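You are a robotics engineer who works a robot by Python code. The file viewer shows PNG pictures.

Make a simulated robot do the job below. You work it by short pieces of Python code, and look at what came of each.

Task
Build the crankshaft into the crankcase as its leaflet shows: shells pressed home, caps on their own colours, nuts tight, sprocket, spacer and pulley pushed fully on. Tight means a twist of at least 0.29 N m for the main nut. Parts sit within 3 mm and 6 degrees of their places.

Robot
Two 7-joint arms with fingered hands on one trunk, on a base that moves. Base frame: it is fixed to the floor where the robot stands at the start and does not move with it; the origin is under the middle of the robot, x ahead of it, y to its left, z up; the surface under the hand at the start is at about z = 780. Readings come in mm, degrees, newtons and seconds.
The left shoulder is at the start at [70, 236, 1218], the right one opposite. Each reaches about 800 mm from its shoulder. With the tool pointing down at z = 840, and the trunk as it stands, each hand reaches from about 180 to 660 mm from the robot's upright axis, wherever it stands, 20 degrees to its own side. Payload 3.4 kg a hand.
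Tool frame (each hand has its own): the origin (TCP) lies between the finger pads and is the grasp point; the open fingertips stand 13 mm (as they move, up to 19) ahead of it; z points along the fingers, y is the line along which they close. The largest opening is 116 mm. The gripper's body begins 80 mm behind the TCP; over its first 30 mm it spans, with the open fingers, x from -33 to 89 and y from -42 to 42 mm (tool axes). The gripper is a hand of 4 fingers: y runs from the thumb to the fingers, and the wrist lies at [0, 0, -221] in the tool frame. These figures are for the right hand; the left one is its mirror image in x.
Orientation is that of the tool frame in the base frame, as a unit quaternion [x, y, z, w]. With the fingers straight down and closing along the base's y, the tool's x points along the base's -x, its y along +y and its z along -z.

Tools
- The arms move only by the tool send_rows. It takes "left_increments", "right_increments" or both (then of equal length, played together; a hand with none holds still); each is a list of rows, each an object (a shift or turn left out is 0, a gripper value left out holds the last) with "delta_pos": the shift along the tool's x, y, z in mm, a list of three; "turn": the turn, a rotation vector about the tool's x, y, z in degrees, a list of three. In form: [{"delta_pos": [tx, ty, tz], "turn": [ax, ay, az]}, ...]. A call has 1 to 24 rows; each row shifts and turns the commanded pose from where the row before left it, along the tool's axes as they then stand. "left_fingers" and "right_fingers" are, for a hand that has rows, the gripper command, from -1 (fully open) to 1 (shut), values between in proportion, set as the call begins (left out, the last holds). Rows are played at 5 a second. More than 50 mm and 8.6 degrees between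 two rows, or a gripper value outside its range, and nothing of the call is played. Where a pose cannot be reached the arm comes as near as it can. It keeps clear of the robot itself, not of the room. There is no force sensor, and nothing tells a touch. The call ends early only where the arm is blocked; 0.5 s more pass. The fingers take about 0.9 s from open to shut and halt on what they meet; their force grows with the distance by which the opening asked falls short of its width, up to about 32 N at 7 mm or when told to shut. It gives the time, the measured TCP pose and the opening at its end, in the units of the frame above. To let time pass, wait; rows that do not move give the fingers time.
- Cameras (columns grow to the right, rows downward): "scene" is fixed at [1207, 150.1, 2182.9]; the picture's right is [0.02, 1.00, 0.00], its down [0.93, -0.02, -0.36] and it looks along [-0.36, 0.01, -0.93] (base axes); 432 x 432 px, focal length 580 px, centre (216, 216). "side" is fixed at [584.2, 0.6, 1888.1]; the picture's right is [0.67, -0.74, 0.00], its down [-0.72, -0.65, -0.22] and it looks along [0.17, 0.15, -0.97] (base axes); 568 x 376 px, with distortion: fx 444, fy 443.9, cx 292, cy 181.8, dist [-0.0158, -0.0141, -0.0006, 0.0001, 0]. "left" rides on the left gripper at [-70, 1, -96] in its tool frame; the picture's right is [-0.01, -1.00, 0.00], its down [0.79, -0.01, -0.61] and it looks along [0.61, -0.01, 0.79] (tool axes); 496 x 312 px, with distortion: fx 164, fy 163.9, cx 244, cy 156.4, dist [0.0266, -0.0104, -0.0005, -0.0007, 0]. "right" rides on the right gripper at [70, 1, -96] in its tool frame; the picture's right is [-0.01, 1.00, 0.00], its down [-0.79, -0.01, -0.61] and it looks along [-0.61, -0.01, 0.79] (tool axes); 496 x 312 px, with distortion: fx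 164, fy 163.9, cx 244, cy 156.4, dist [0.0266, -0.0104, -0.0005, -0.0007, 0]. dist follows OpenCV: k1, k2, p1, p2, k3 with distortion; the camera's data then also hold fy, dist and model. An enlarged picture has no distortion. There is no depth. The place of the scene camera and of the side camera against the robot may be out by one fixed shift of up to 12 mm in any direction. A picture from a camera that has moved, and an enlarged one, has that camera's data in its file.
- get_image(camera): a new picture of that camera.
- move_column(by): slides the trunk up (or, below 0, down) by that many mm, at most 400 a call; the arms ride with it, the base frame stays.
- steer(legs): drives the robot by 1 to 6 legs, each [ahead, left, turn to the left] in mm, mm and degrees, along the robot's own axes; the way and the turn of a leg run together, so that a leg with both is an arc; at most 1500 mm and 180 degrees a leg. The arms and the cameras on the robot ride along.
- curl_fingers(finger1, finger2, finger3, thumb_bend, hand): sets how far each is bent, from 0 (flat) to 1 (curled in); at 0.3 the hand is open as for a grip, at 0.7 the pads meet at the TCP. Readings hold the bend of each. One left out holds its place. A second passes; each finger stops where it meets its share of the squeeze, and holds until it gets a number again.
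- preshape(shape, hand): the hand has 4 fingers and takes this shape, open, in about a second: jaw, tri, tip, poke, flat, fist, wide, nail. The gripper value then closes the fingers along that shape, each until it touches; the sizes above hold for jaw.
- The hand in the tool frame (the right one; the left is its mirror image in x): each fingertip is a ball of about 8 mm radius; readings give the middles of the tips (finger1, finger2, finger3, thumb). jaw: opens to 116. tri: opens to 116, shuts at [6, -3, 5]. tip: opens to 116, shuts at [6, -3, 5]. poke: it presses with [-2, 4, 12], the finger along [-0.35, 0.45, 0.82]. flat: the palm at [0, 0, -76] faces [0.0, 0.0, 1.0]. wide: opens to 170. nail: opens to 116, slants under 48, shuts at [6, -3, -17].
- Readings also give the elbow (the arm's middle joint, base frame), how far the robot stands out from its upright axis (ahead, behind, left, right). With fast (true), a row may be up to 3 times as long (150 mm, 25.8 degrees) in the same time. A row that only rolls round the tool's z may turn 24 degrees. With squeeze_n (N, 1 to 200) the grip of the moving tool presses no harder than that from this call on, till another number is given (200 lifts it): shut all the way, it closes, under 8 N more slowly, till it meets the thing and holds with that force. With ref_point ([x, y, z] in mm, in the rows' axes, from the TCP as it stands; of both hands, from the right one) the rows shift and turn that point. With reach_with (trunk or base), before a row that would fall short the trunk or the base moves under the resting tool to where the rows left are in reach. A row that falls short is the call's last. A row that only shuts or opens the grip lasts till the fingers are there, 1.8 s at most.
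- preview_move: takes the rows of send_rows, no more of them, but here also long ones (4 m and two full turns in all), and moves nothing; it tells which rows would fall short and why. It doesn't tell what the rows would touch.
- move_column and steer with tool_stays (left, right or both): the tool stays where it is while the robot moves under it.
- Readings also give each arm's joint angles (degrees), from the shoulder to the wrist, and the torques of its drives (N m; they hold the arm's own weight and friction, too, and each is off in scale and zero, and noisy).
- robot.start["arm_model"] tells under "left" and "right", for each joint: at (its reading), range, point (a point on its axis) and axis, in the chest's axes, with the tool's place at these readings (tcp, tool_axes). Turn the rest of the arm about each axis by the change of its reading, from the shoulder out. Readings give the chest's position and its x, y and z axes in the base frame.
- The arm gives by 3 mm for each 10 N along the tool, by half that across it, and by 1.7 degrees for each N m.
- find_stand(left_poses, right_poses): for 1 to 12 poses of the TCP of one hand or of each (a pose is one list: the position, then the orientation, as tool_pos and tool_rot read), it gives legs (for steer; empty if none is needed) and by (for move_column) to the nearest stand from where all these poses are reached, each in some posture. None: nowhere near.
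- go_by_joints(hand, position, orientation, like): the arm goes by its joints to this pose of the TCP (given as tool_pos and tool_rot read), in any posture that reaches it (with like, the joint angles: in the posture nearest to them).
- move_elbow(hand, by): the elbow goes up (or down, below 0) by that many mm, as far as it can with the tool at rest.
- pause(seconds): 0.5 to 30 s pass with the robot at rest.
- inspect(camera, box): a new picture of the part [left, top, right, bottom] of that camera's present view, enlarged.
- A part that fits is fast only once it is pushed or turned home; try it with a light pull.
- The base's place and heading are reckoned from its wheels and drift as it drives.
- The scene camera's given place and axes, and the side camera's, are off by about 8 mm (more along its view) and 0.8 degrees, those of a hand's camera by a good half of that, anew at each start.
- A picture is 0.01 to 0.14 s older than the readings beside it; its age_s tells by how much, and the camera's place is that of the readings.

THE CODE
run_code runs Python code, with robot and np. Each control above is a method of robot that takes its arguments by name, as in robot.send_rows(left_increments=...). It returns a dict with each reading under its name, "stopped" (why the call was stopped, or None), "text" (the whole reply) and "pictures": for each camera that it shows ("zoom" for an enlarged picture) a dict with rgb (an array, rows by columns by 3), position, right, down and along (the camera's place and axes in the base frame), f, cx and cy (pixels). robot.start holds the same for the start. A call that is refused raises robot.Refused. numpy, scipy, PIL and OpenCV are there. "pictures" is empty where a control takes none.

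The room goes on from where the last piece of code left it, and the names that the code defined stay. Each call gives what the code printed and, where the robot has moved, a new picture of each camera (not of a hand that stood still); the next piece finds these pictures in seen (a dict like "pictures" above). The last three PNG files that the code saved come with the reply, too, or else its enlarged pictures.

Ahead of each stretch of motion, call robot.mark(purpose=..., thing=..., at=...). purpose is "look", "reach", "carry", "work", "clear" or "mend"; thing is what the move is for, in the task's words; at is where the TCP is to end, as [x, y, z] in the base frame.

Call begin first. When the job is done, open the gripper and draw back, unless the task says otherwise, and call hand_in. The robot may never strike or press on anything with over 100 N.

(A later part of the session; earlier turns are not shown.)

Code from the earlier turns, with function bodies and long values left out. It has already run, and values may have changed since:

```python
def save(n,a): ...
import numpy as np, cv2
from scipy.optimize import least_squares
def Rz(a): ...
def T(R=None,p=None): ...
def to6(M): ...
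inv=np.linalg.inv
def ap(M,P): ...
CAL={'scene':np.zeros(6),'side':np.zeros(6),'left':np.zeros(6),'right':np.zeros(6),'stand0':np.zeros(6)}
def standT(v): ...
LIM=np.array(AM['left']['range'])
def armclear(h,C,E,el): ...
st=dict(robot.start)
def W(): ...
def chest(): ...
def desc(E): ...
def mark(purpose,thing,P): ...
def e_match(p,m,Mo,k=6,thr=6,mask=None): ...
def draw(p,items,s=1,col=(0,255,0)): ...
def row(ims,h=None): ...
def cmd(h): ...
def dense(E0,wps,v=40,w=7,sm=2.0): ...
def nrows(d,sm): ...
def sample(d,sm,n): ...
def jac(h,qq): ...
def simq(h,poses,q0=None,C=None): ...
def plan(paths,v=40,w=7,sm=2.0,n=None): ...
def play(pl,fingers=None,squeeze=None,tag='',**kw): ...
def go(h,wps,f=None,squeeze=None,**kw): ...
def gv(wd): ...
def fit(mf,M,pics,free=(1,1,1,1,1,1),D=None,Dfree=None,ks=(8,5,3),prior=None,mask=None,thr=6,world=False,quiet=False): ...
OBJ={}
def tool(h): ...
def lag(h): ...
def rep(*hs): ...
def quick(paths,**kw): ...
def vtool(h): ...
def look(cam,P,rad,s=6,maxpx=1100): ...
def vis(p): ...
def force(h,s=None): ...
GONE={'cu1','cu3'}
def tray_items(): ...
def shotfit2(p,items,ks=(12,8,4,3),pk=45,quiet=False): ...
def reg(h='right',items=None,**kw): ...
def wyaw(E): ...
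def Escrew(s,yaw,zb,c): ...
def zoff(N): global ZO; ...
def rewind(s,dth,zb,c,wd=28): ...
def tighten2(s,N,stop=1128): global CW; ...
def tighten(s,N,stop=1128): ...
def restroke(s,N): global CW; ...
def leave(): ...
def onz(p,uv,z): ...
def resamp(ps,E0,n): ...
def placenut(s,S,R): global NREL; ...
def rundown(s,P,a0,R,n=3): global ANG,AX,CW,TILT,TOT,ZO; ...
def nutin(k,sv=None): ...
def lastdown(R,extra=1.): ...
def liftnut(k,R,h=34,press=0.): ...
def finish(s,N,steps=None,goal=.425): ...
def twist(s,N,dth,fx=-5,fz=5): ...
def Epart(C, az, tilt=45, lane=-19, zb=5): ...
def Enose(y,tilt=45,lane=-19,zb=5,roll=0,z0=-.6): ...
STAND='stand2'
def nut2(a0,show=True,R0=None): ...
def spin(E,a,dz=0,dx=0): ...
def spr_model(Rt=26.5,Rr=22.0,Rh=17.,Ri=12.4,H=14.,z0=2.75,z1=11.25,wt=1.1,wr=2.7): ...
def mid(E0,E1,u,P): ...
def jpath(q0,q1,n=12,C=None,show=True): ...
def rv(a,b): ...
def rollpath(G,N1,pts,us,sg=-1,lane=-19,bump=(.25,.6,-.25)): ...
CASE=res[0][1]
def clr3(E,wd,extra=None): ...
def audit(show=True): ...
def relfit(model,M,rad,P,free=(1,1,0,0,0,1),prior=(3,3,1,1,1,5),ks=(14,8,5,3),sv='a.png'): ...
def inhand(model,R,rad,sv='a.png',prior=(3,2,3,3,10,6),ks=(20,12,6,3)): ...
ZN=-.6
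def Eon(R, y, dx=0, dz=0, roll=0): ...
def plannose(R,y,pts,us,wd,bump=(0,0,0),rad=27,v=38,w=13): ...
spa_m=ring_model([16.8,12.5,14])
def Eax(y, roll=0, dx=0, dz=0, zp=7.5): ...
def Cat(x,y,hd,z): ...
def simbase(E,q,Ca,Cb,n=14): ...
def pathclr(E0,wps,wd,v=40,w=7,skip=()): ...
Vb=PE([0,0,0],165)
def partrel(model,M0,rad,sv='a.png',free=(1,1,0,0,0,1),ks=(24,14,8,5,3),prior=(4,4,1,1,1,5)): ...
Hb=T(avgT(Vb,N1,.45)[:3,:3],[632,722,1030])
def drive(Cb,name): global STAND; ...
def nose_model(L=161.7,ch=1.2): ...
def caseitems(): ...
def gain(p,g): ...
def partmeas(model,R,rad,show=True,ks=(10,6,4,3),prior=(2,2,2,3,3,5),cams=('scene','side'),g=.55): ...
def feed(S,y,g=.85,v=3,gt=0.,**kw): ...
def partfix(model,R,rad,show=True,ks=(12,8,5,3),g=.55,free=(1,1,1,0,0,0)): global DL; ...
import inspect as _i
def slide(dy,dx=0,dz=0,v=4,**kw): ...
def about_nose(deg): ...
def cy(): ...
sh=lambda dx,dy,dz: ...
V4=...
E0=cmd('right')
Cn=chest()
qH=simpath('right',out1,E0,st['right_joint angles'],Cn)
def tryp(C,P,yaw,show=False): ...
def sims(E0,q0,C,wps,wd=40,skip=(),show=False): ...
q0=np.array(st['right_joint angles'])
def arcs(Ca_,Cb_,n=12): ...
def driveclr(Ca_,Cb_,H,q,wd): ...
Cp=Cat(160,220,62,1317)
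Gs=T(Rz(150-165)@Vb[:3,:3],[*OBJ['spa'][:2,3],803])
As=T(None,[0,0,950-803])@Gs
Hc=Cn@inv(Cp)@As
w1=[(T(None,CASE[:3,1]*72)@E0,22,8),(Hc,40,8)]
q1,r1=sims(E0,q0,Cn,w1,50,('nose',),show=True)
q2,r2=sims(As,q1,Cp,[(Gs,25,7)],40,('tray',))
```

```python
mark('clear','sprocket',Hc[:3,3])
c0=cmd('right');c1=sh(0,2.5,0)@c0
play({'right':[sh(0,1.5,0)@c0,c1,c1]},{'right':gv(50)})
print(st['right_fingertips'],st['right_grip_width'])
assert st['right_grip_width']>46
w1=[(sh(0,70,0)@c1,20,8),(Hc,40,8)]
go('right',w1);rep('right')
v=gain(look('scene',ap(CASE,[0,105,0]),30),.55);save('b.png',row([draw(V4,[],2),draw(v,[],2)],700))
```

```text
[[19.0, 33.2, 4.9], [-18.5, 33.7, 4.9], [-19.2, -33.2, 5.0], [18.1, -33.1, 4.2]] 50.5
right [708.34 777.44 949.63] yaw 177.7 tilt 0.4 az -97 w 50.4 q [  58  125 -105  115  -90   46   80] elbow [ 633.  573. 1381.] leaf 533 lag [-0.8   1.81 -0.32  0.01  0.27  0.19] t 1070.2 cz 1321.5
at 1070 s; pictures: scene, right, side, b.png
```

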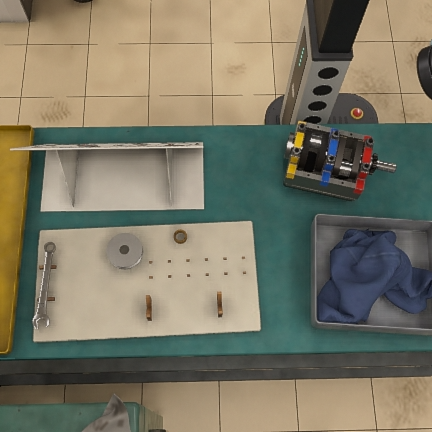

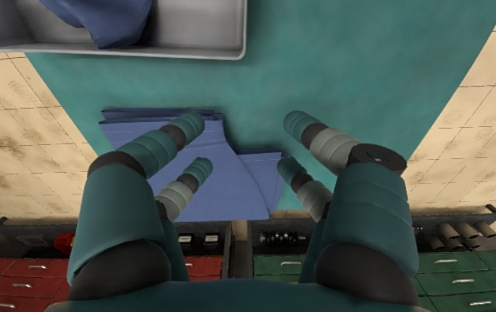

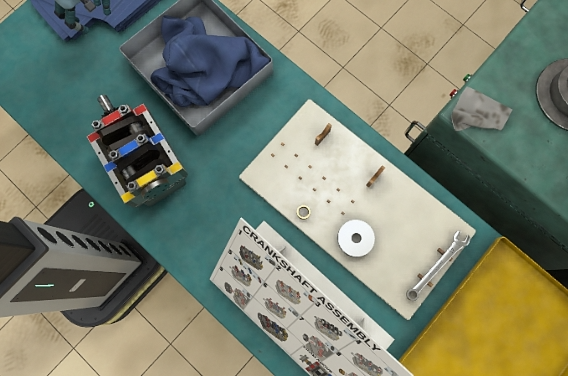

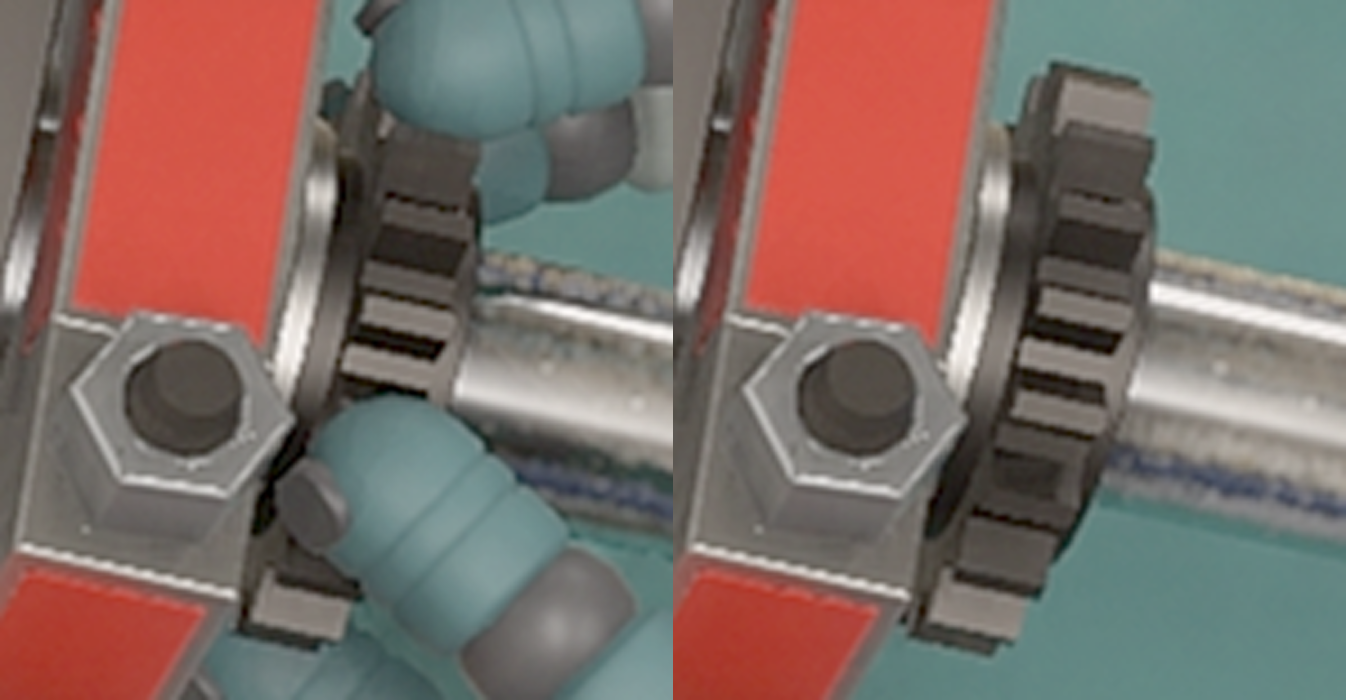

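```python
mark('reach','spacer',Gs[:3,3])
Cn=chest();Cp=Cat(160,220,62,Cn[2,3])
drive(Cp,'stand4');rep('right');print(desc(chest()))
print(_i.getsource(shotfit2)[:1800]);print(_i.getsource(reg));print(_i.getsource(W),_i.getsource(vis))
```

```text
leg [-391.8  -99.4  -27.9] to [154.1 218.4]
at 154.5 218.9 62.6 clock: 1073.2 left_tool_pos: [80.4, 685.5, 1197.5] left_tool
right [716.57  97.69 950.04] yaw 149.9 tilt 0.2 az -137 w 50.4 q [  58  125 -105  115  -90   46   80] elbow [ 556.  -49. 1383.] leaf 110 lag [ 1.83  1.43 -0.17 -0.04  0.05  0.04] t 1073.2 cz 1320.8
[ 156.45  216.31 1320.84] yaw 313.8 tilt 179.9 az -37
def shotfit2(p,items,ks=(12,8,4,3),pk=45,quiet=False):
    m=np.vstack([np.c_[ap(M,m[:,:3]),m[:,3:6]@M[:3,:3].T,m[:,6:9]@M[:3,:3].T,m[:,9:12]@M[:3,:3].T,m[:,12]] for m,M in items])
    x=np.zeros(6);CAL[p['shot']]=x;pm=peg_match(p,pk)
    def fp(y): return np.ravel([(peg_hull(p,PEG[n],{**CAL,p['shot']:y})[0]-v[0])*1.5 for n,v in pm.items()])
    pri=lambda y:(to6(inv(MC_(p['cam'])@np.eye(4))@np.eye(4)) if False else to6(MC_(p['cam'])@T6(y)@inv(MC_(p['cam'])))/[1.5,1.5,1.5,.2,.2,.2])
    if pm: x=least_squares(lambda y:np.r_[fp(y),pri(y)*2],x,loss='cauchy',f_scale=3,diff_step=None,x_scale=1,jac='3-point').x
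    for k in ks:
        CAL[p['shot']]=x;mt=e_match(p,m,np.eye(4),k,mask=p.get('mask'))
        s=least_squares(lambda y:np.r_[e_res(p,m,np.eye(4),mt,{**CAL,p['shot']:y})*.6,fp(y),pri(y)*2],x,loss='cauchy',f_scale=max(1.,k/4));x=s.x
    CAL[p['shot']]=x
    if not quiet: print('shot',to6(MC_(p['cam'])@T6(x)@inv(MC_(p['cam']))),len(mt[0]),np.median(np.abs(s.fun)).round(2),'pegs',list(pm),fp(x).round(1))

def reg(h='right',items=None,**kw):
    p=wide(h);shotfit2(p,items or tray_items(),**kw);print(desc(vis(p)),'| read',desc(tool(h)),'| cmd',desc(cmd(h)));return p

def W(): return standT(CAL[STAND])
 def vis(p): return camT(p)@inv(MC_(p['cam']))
at 1073 s; pictures: scene, right, left, side, 7215_zoom.png
```

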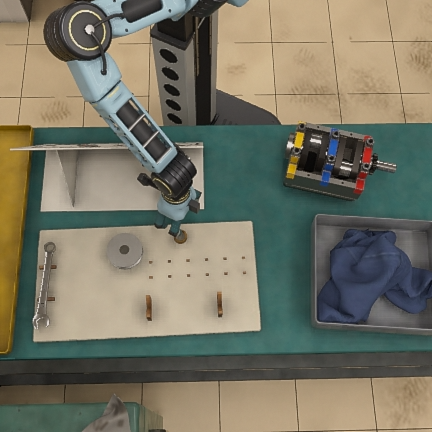

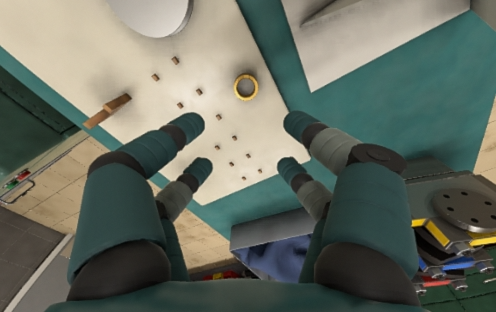

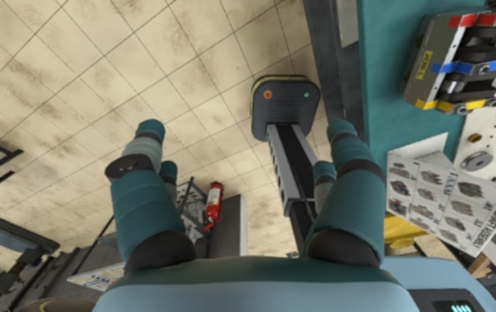

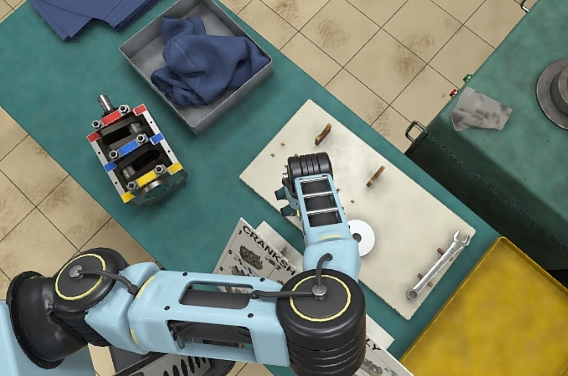

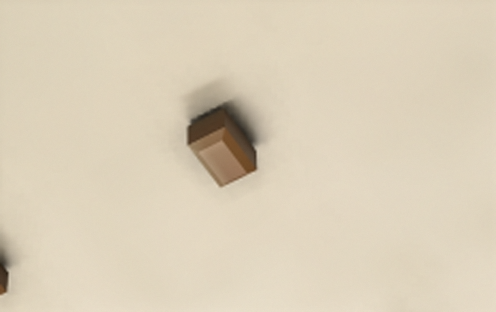

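```python
p=reg('right');Rr_=partrel(spa_m,OBJ['spa'],26)
print('spacer by vis',ap(vis(p),Rr_[:3,3]),'by read',ap(tool('right'),Rr_[:3,3]))
save('b.png',draw(p,tray_items()+[(spa_m,OBJ['spa'])]))
```

```text
shot [-7.57 -1.65  1.47  0.01  0.01 -0.43] 15 0.23 pegs ['h0', 'g0', 'h1', 'g1', 'h3', 'g3', 'h4', 'h5', 'g5'] [ 0.3  0.1  0.3 -0.2 -0.1  0.2  0.3 -0.  -0.5 -0.3  0.1 -0.2 -0.4  0.  -0.3  0.5  0.4 -0.7]
[721.79 103.4  948.55] yaw 150.3 tilt 0.2 az -133 | read [716.57  97.69 950.04] yaw 149.9 tilt 0.2 az -137 | cmd [718.73  98.55 949.87] yaw 150.0 tilt 0.1 az -125
in tool [  4.1   1.2 159. ] [ 0.  0. -1.] 85
spacer by vis [718.33 100.06 789.55] by read [713.08  94.41 791.04]
at 1073 s; pictures: a.png, b.png
```

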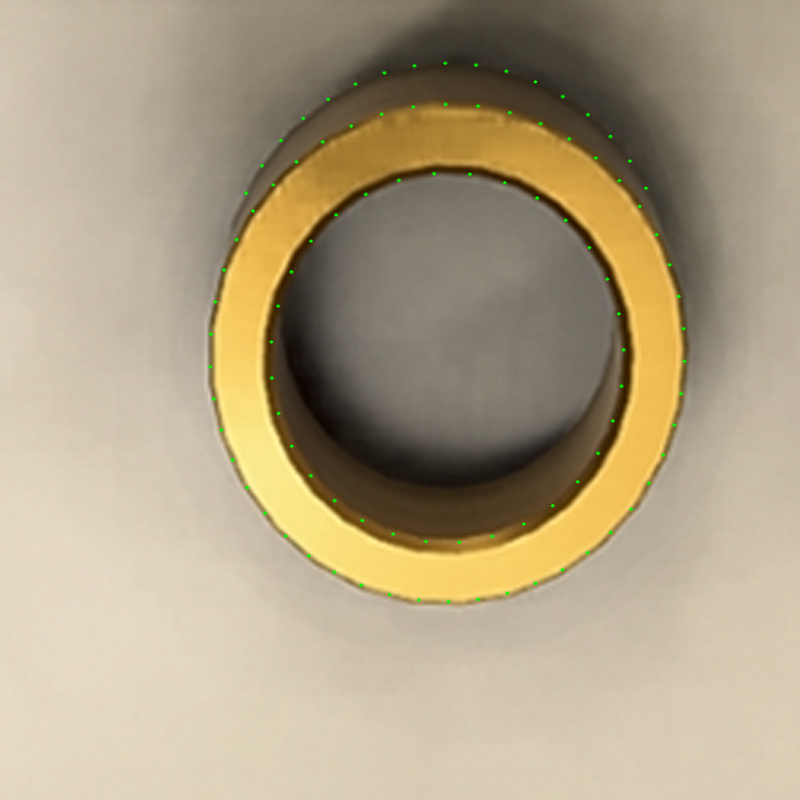

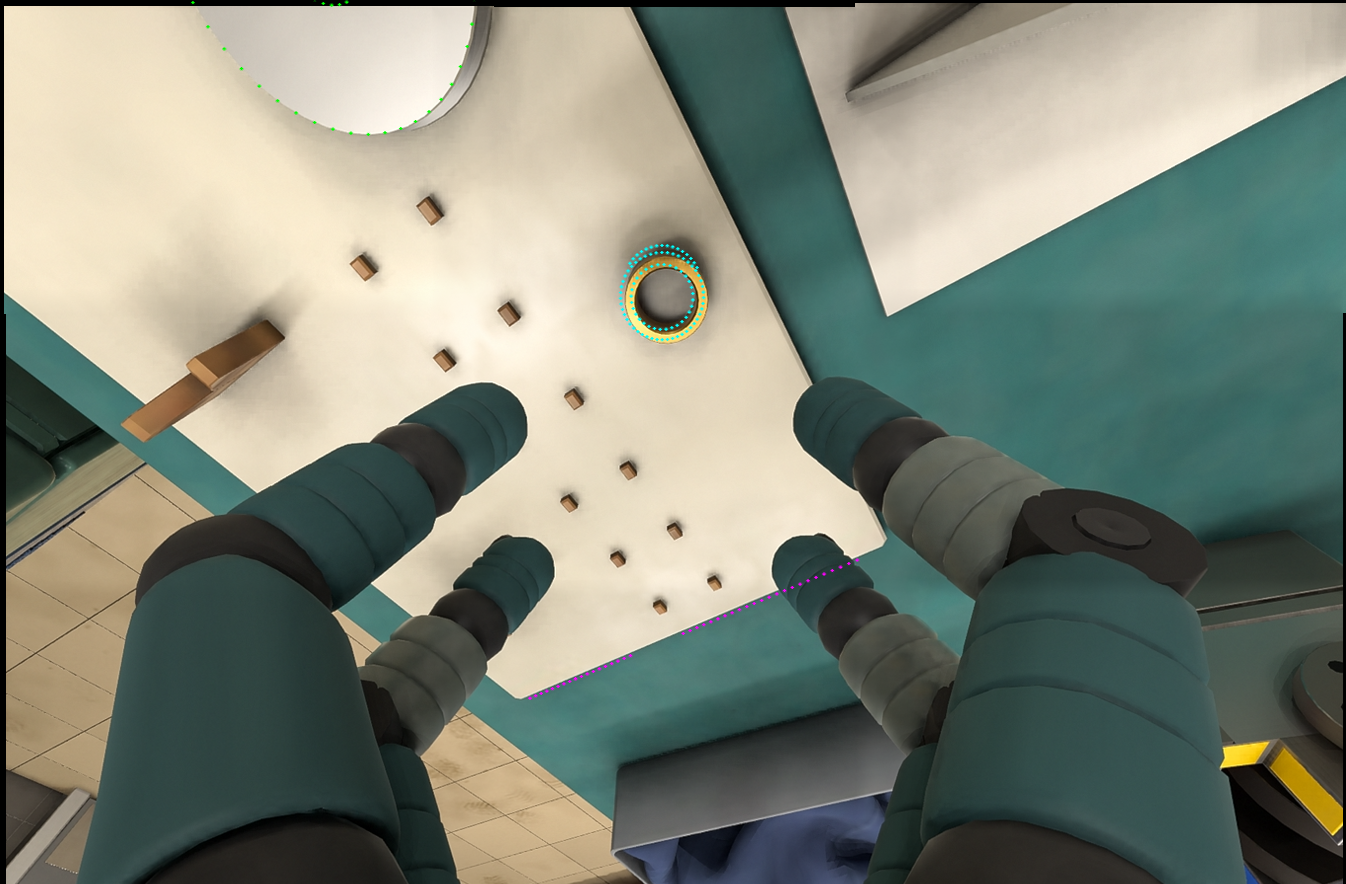

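```python
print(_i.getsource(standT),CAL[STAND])
def restand(p):
    h=p['cam'];x0=np.array(CAL[STAND],float);Vt=vis(p);Ot=vtool(h)
    def f(x):
        d=to6(inv(Vt)@standT(x)@Ot);return np.r_[d[:3],d[3:]*3,(x-x0)*1e-2]
    CAL[STAND]=least_squares(f,x0).x;print('stand',x0,'->',CAL[STAND])
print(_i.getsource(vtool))
```

```text
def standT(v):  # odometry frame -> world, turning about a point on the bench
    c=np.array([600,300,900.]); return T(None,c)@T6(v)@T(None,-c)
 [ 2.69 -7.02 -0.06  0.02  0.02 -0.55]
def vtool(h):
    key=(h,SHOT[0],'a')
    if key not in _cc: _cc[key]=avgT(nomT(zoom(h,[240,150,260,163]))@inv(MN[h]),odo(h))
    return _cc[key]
at 1073 s; pictures: none, as the robot has not moved
```

```python
def restand(p):
    h=p['cam'];x0=np.array(CAL[STAND],float);Vt=vis(p);Ot=vtool(h)
    def f(x):
        d=to6(inv(Vt)@standT(x)@Ot);return np.r_[d[:3],d[3:]*2,(x-x0)*[.01,.01,.7,100,100,1]]
    CAL[STAND]=least_squares(f,x0).x;print('stand',x0,'->',CAL[STAND])
restand(p);rep('right')
OBJ['spa']=T(None,[718.33,100.06,789.55])
Gs=T(Rz(150-165)@Vb[:3,:3],[718.33,100.06,803.5]);P1=T(None,[0,0,22])@Gs
pl=quick({'right':[(T(None,[0,0,60])@Gs,30,7),(P1,16,7)]})
play(pl,{'right':gv(36)});rep('right');print(st['right_fingertips'])
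Rr_=partrel(spa_m,OBJ['spa'],26);p=reg('right',[(spa_m,OBJ['spa'])]+tray_items())
```

```text
stand [ 2.69 -7.02 -0.06  0.02  0.02 -0.55] -> [ 6.73 -2.   -1.06  0.02  0.02 -0.21]
right [721.78 103.4  949.04] yaw 150.3 tilt 0.2 az -136 w 50.4 q [  58  125 -105  115  -90   46   80] elbow [ 562.  -44. 1382.] leaf 115 lag [ 1.83  1.43 -0.17 -0.04  0.05  0.04] t 1073.2 cz 1320.8
right 8 rows; min leaf 95 max err 0.0 end [  58  102 -124   98  -92   25   87] [ 626.    9. 1323.] margin [111  24  23  30  70  70  85]
right [715.27  99.84 824.29] yaw 150.3 tilt 0.3 az -148 w 35.6 q [  55  102 -122   98  -92   24   88] elbow [ 627.   14. 1326.] leaf 92 lag [ 1.72  2.54  1.21 -0.16  0.29 -0.29] t 1075.2 cz 1319.6
[[18.9, 25.4, 5.2], [-19.3, 26.0, 4.6], [-19.2, -24.7, 5.0], [17.6, -24.9, 3.8]]
in tool [-1.  -1.5 34.7] [ 0.01  0.   -1.  ] 62
shot [-0.38 -1.14 -0.55 -0.04  0.08 -0.09] 98 0.32 pegs ['h0', 'g0', 'h3', 'g3', 'h4', 'g4', 'h5', 'g5'] [ 1.3  0.5  1.3 -0.1 -0.8 -0.8  0.7 -0.1 -0.4  0.2  0.5  0.9 -0.6 -0.1  0.4 -0.6]
[716.46  99.6  824.84] yaw 150.4 tilt 0.4 az -147 | read [715.27  99.84 824.29] yaw 150.3 tilt 0.3 az -148 | cmd [718.33 100.06 825.5 ] yaw 150.0 tilt 0.0 az -101
at 1075 s; pictures: scene, right, side, a.png
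```

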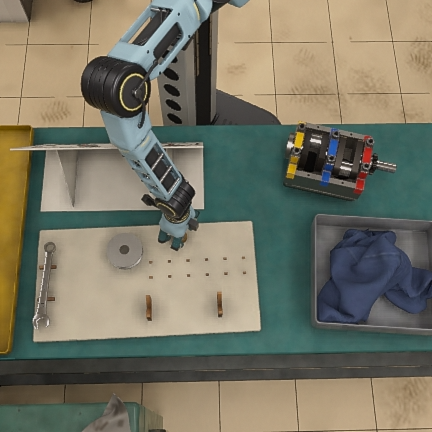

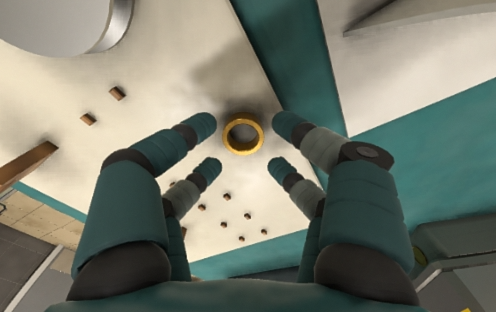

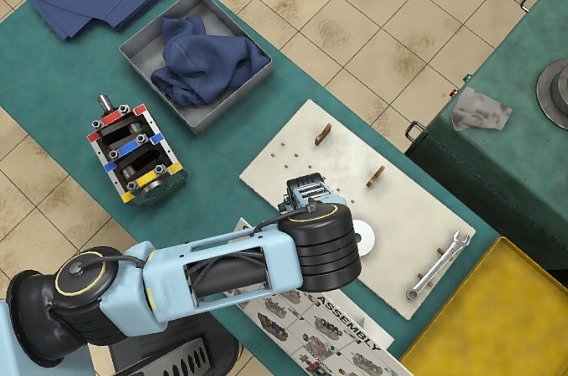

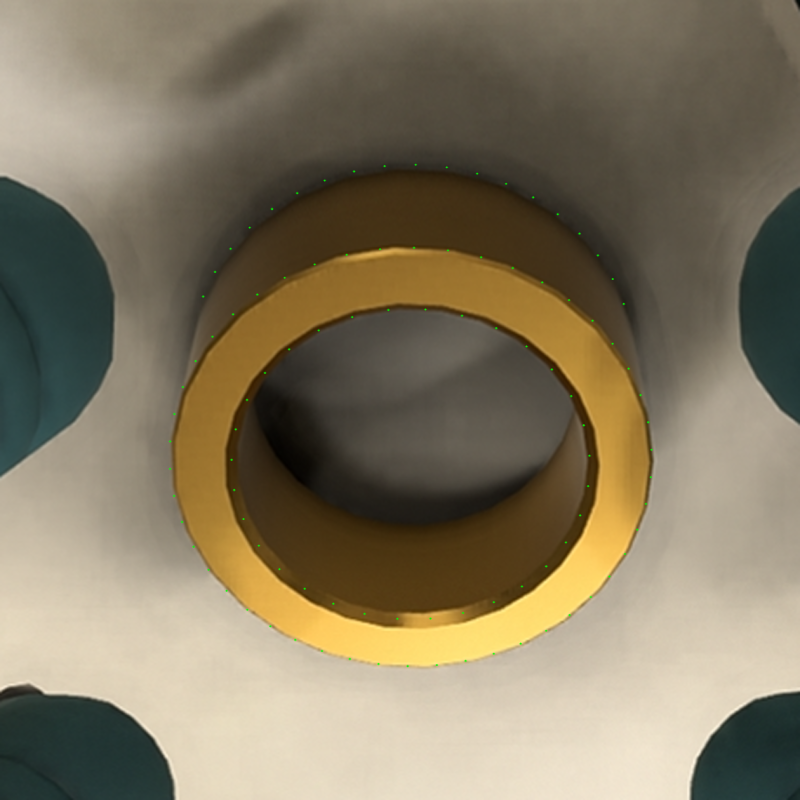

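```python
c0=cmd('right');G=c0@T(None,[-.9,-1.2,20.4])
go('right',[(c0@T(None,[-.9,-1.2,8]),8,5),(G,5,5)],sm=.8)
Rr_=partrel(spa_m,OBJ['spa'],26,sv=None);rep('right')
if np.abs(Rr_[:2,3]).max()<2 and 12.8<Rr_[2,3]<15.5:
    play({'right':[cmd('right')]*6},{'right':1},squeeze=16);rep('right');print(st['right_fingertips'])
    Rr_=partrel(spa_m,OBJ['spa'],34)
```

```text
in tool [-0.8 -1.1 14.7] [ 0.01  0.   -1.  ] 61
right [716.55  99.72 804.23] yaw 150.3 tilt 0.3 az -138 w 35.6 q [  54   97 -124   94  -90   20   88] elbow [ 636.   28. 1309.] leaf 90 lag [ 2.08  2.57  0.87 -0.09  0.28 -0.28] t 1076.6 cz 1319.6
right [716.38  99.61 803.96] yaw 150.3 tilt 0.3 az -137 w 11.7 q [  54   97 -124   94  -90   20   88] elbow [ 638.   29. 1311.] leaf 90 lag [ 2.27  2.66  1.14 -0.09  0.29 -0.28] t 1079.0 cz 1319.6
[[19.4, 7.3, 2.1], [-18.9, 11.7, 3.8], [-19.3, -13.6, 4.0], [19.1, -8.7, 1.6]]
in tool [ 0.4 -0.8 14.4] [ 0.01  0.   -1.  ] 29
at 1079 s; pictures: scene, right, side, a.png
```

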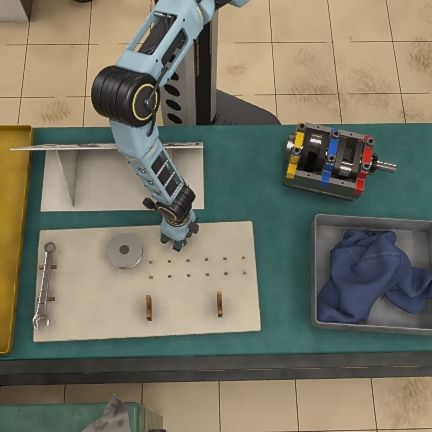

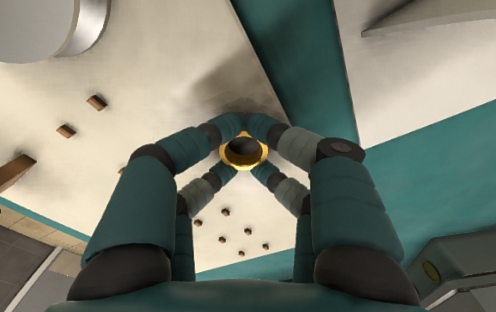

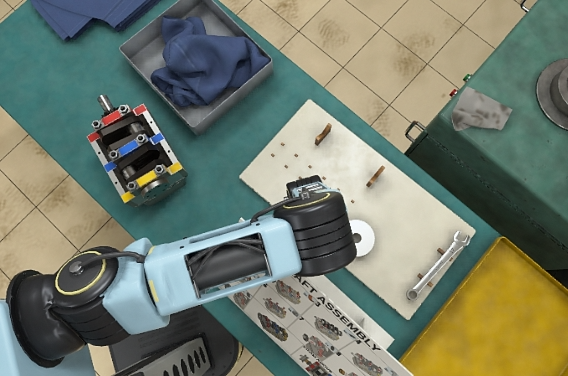

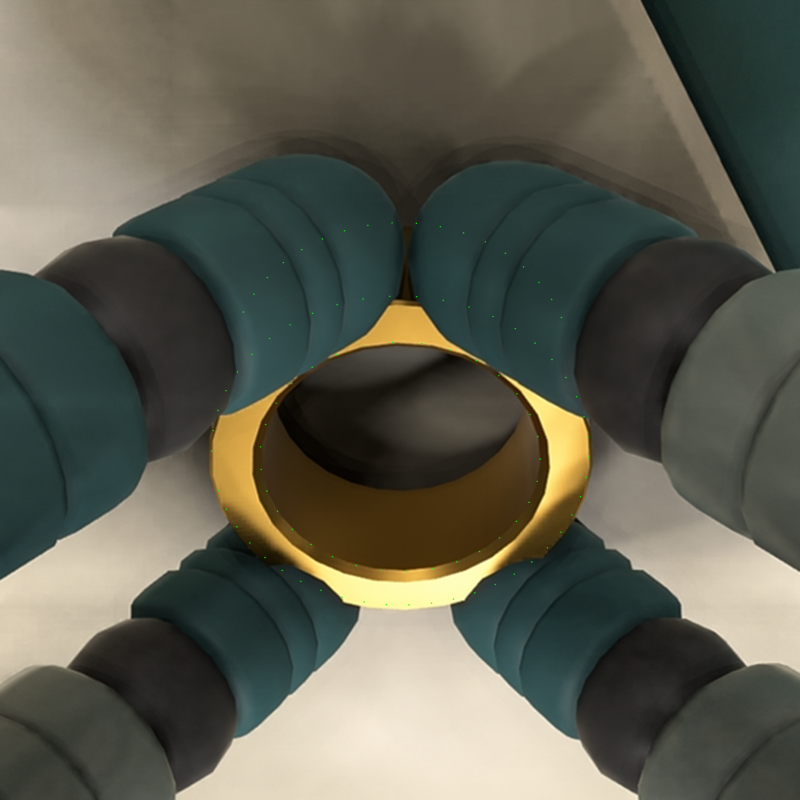

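```python
mark('carry','spacer',Eax(121.5,zp=7.4)[:3,3])
c0=cmd('right');go('right',[(T(None,[0,0,30])@c0,8,5)],sm=.8);rep('right');print(st['right_fingertips'])
Rs=inhand(spa_m,Rr_,30)
```

```text
right [718.09 101.52 831.96] yaw 150.3 tilt 0.3 az -137 w 11.8 q [  54  103 -120  100  -92   25   87] elbow [ 623.    9. 1330.] leaf 96 lag [-0.24  2.14  3.14 -0.1   0.33 -0.26] t 1080.4 cz 1319.6
[[19.4, 7.3, 2.1], [-18.9, 11.8, 3.5], [-19.3, -13.6, 4.0], [19.1, -8.7, 1.6]]
in tool [ 1.5 -0.7 11.3] axis [ 0.03  0.03 -1.  ] pitch 1.7 n 30
at 1080 s; pictures: scene, right, side, a.png
```

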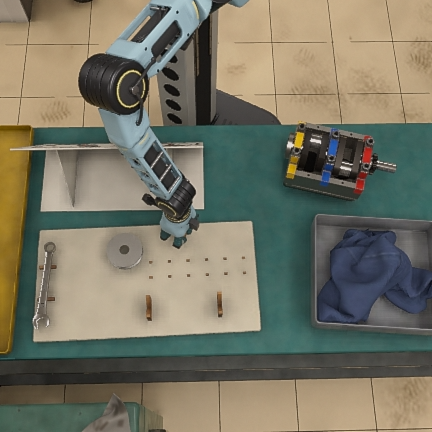

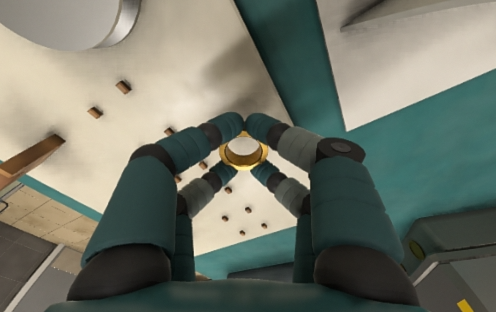

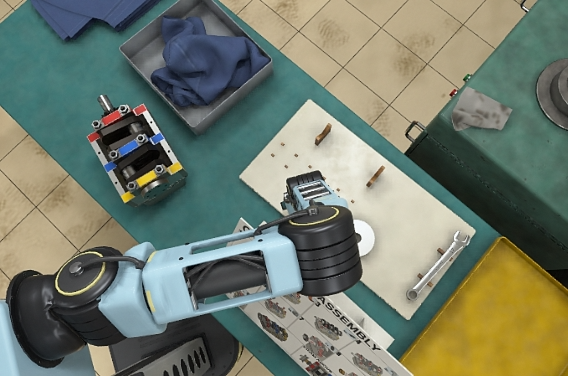

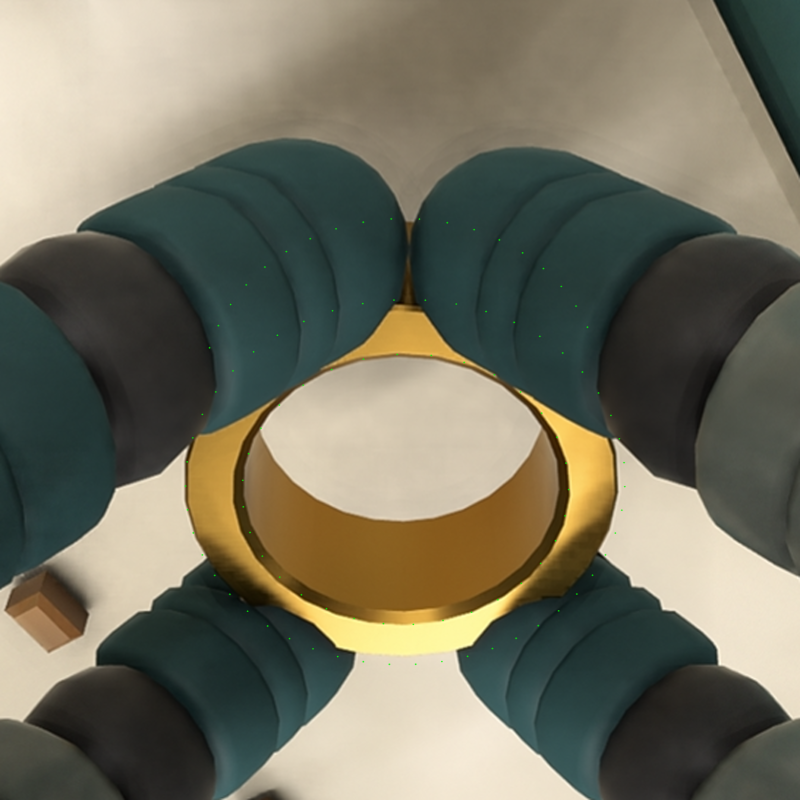

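```python
spc_m=spa_m.copy();spc_m[:,2]-=7;Rs=T(np.diag([1.,-1,-1]),[.3,-.8,7.4]);GONE.add('spa') if isinstance(GONE,set) else GONE.append('spa')
As=T(Gs[:3,:3],[719,100,950]);go('right',[(As,28,7)]);rep('right');print(st['right_fingertips'])
def held(rad=30,sv='a.png'):
    q=look('right',ap(tool('right'),[0,0,7]),rad);save(sv,row([draw(q,[],2)],700));return q
Cb=Cat(160,625,90,chest()[2,3])
print([o[1:] for o in driveclr(chest(),Cb,cmd('right'),st['right_joint angles'],12)])
q_a=held()
```

```text
right [717.02 100.16 947.72] yaw 150.3 tilt 0.3 az -130 w 11.0 q [  54  125 -103  116  -89   43   80] elbow [ 561.  -41. 1393.] leaf 111 lag [ 0.85  1.8   2.28 -0.05  0.28 -0.26] t 1082.3 cz 1319.5
[[19.4, 7.3, 2.1], [-19.1, 11.6, 3.3], [-19.6, -11.5, 4.5], [20.4, -8.2, 2.3]]
[(('leaf', 50.5), 113), (('leaf', 63.0), 125), (('leaf', 82.4), 149), (('leaf', 104.5), 190), (('bin', 103.7), 238), (('bin', 85.3), 290), (('bin', 85.3), 337), (('bin', 85.4), 378), (('case', 84.0), 419), (('bin', 85.5), 461), (('bin', 87.5), 502), (('bin', 115.6), 544)]
at 1082 s; pictures: scene, right, side, a.png
```

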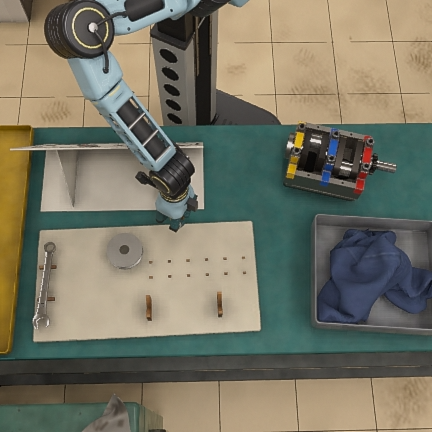

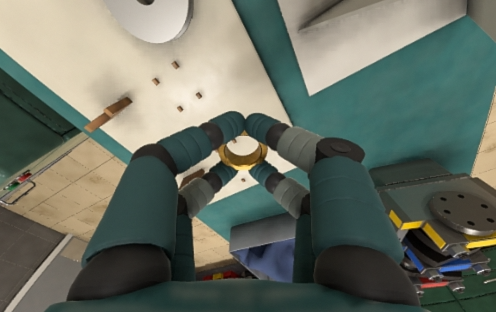

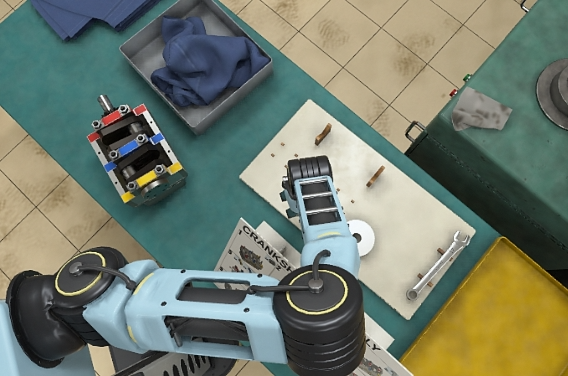

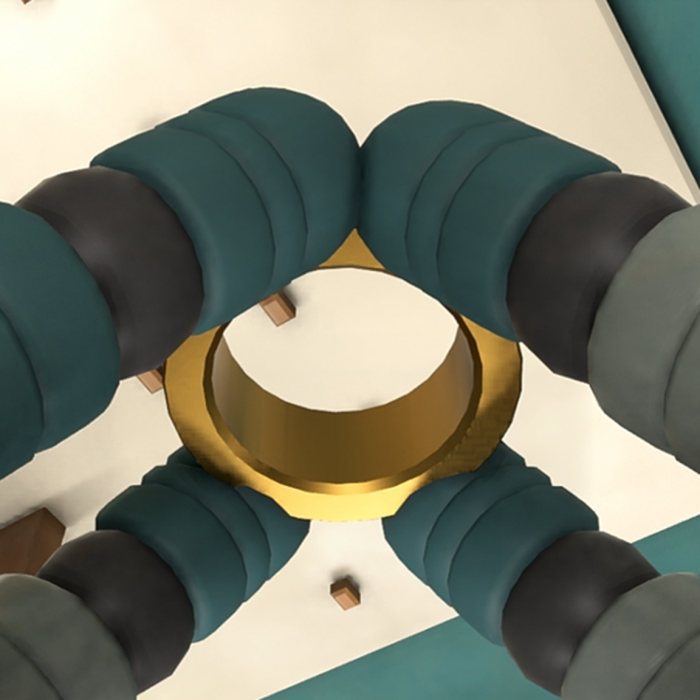

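```python
drive(Cb,'stand5');rep('right');print(st['right_fingertips'],desc(chest()))
q_b=look('right',ap(tool('right'),[0,0,7]),30);save('a.png',row([draw(q_a,[],2),draw(q_b,[],2)],700))
```

```text
leg [396.7  98.1  27.5] to [152.6 623.7]
at 151.6 620.4 90.3 clock: 1085.7 left_tool_pos: [-132.3, 999.9, 1197.2] left_to
right [707.64 775.73 948.26] yaw 178.1 tilt 0.3 az -104 w 10.9 q [  54  125 -103  116  -89   43   80] elbow [ 633.  582. 1391.] leaf 547 lag [-0.43  0.4   0.96 -0.05  0.09 -0.21] t 1085.7 cz 1321.1
[[19.4, 7.3, 2.1], [-18.7, 10.0, 2.8], [-19.6, -11.5, 4.5], [20.4, -8.2, 2.3]] [ 161.32  622.04 1320.31] yaw 9.8 tilt 179.9 az 5
at 1086 s; pictures: scene, right, left, side, a.png
```

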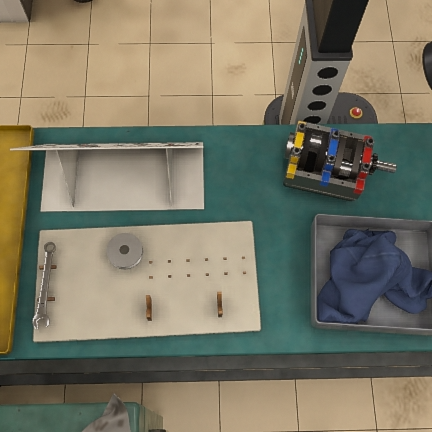

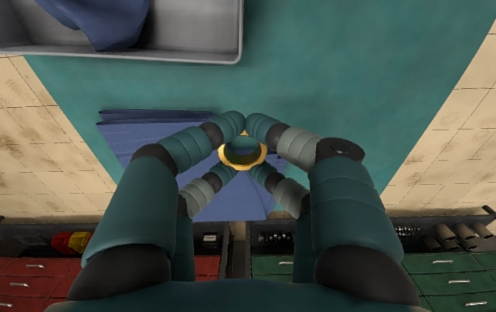

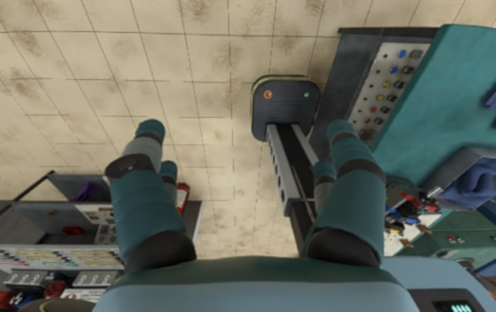

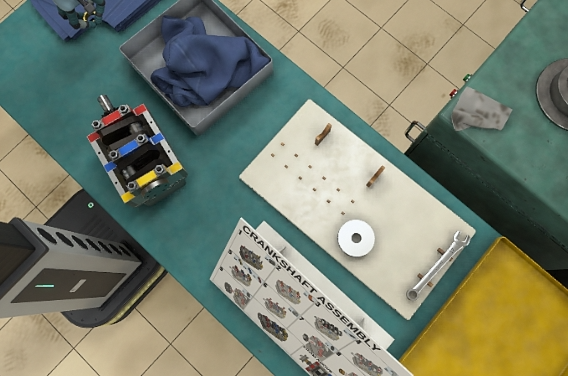

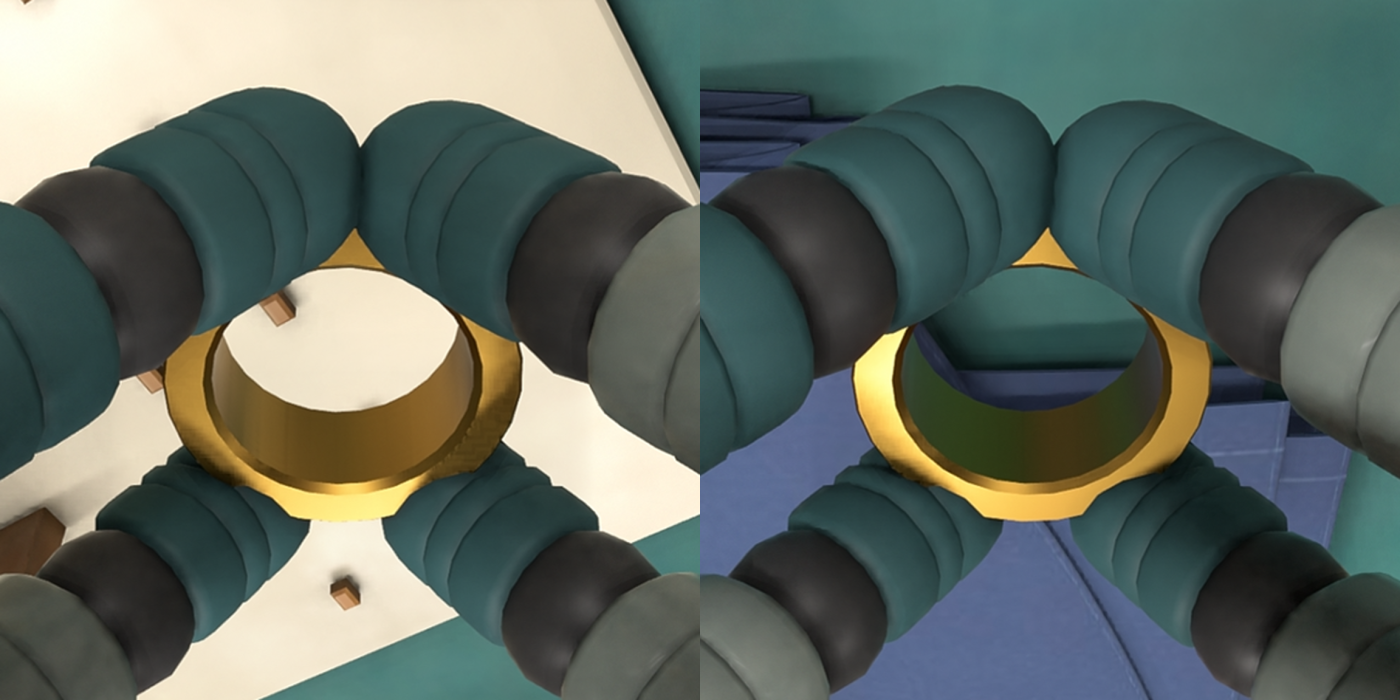

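```python
CAL[STAND]=(np.array(CAL['stand3'])+np.array(CAL['stand4']))/2
KY=-1.2
wp=[(Eax(212,dx=3,dz=3,zp=7.4),36,8),(Eax(190,dz=.5,zp=7.4),12,8)]
q1,r1=sims(cmd('right'),st['right_joint angles'],chest(),wp,12);print(r1)
go('right',wp);rep('right');print(st['right_fingertips']);F0=force('right')
DL=np.eye(4)
def partfix2(model,R,rad,rng=(-5,0,5),free=(1,1,1,0,0,0),ks=(16,10,6,4,3),g=.7,mask=None,show=True):
    global DL
    E=tool('right');M0=DL@E@R;V=[gain(look(c,M0[:3,3],rad+12),g) for c in('scene','side')];res=[]
    for dx in rng:
        for dy in rng:
            M=fit(model,T(None,CASE[:3,:3]@np.array([dx,dy,0.]))@M0,V,free,ks=ks,prior=[4,4,4,2,2,4],quiet=True,mask=mask);res.append((sum(len(e_match(v,model,M,1.5,5,mask)[0]) for v in V),M))
    res.sort(key=lambda r:-r[0]);n,M=res[0];S=inv(CASE@T(None,[0,0,ZN]))@M;DL=T(None,M[:3,3]-(E@R)[:3,3])
    print('part vs nose',S[:3,3].round(2),'axis x,z deg',np.degrees(S[[0,2],2]).round(1),[(r[0],(inv(CASE@T(None,[0,0,ZN]))@r[1])[:3,3].round(1).tolist()) for r in res[:4]],'F',(force('right')-F0).round(1),'| seen-read',DL[:3,3].round(1),'lag',np.array(lag('right'))[:3].round(1))
    if show: save('a.png',row([draw(v,[(model,M),(nose_model(),CASE@T(None,[0,KY+.6,ZN]))],2) for v in V],800))
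    return S
S=partfix2(spc_m,Rs,30)
```

```text
(16, 'leaf', 546, 'err', 0.0, [99, 23, 42, 28, 75, 3, 75], 8, [33, 60, -105, 60, -67, 110, 94], (43.1, 'nose'))
right [596.66 666.22 901.03] yaw 165.7 tilt 90.2 az -104 w 10.3 q [  33   61 -105   61  -68  110   95] elbow [ 622.  770. 1184.] leaf 586 lag [ 1.04  0.27 -0.6   0.52  0.18 -0.18] t 1089.3 cz 1321.9
[[18.9, 7.0, 2.3], [-19.3, 8.3, 2.6], [-19.6, -11.5, 4.5], [21.0, -5.6, 0.8]]
part vs nose [  0.66 190.4    2.59] axis x,z deg [-0.5 -0.2] [(143, [0.7, 190.4, 2.6]), (141, [0.6, 190.4, 2.5]), (130, [0.4, 190.1, 3.5]), (100, [-0.9, 197.7, -8.9])] F [0. 0. 0. 0. 0. 0.] | seen-read [ 0.  -0.2  0.7] lag [ 1.   0.3 -0.6]
at 1089 s; pictures: scene, right, side, a.png
```

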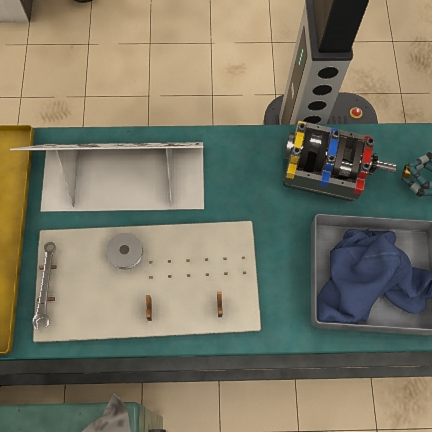

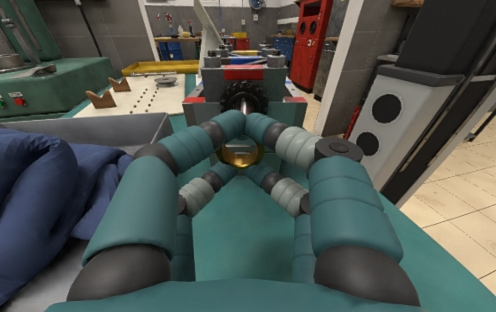

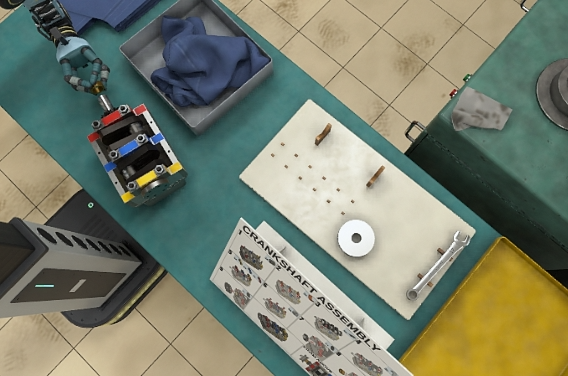

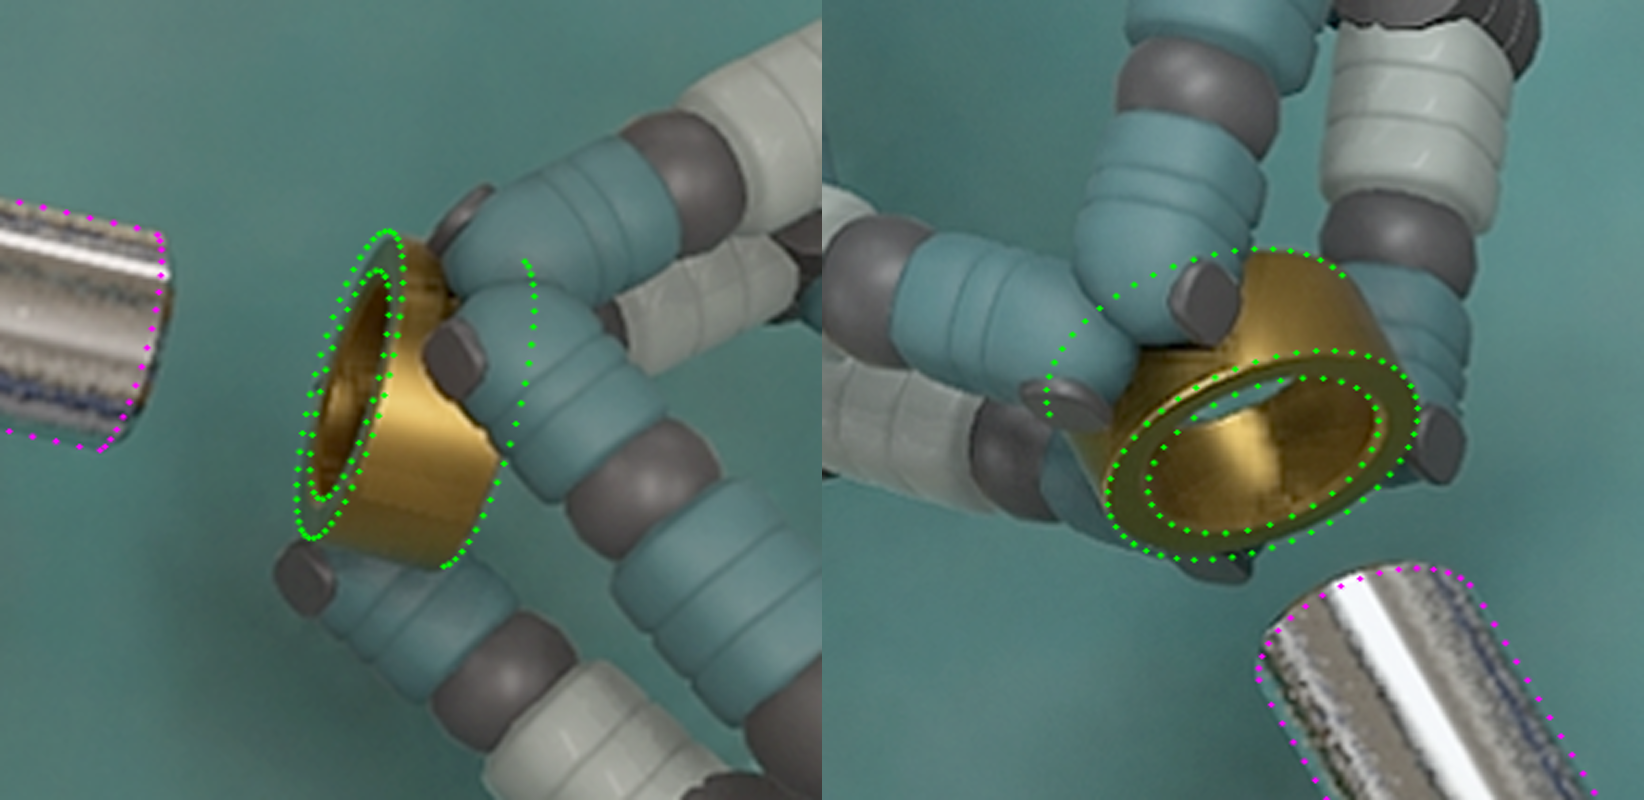

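```python
KY=-.6
S=partfix2(spc_m,Rs,30,rng=(-1,0,1),free=(1,1,1,1,1,0),ks=(8,5,3,2))
M=CASE@T(None,[0,0,ZN])@S
V=[gain(look(c,M[:3,3],36),.7) for c in('scene','side')]
M2=fit(spc_m,M,V,(1,1,1,1,1,0),ks=(4,3,2),prior=[10]*6);S2=inv(CASE@T(None,[0,0,ZN]))@M2;print(S2[:3,3],np.degrees(S2[:3,2]))
q_c=look('right',ap(tool('right'),[0,0,7]),30);save('b.png',row([draw(q_b,[],2),draw(q_c,[],2)],700))
```

```text
part vs nose [  1.01 190.62   2.33] axis x,z deg [1.7 1.1] [(165, [1.0, 190.6, 2.3]), (164, [1.0, 190.6, 2.3]), (164, [1.0, 190.6, 2.4]), (163, [1.0, 190.6, 2.4])] F [0. 0. 0. 0. 0. 0.] | seen-read [ 0.4 -0.1  0.5] lag [ 1.   0.3 -0.6]
  fit [-0.05  0.02 -0.02  0.   -0.14] sd [0.27 0.13 0.12 0.36 0.34] n [83, 69] med [0.46, 0.44]
[  1.04 190.6    2.27] [ 1.65 57.26  0.96]
at 1089 s; pictures: a.png, b.png
```

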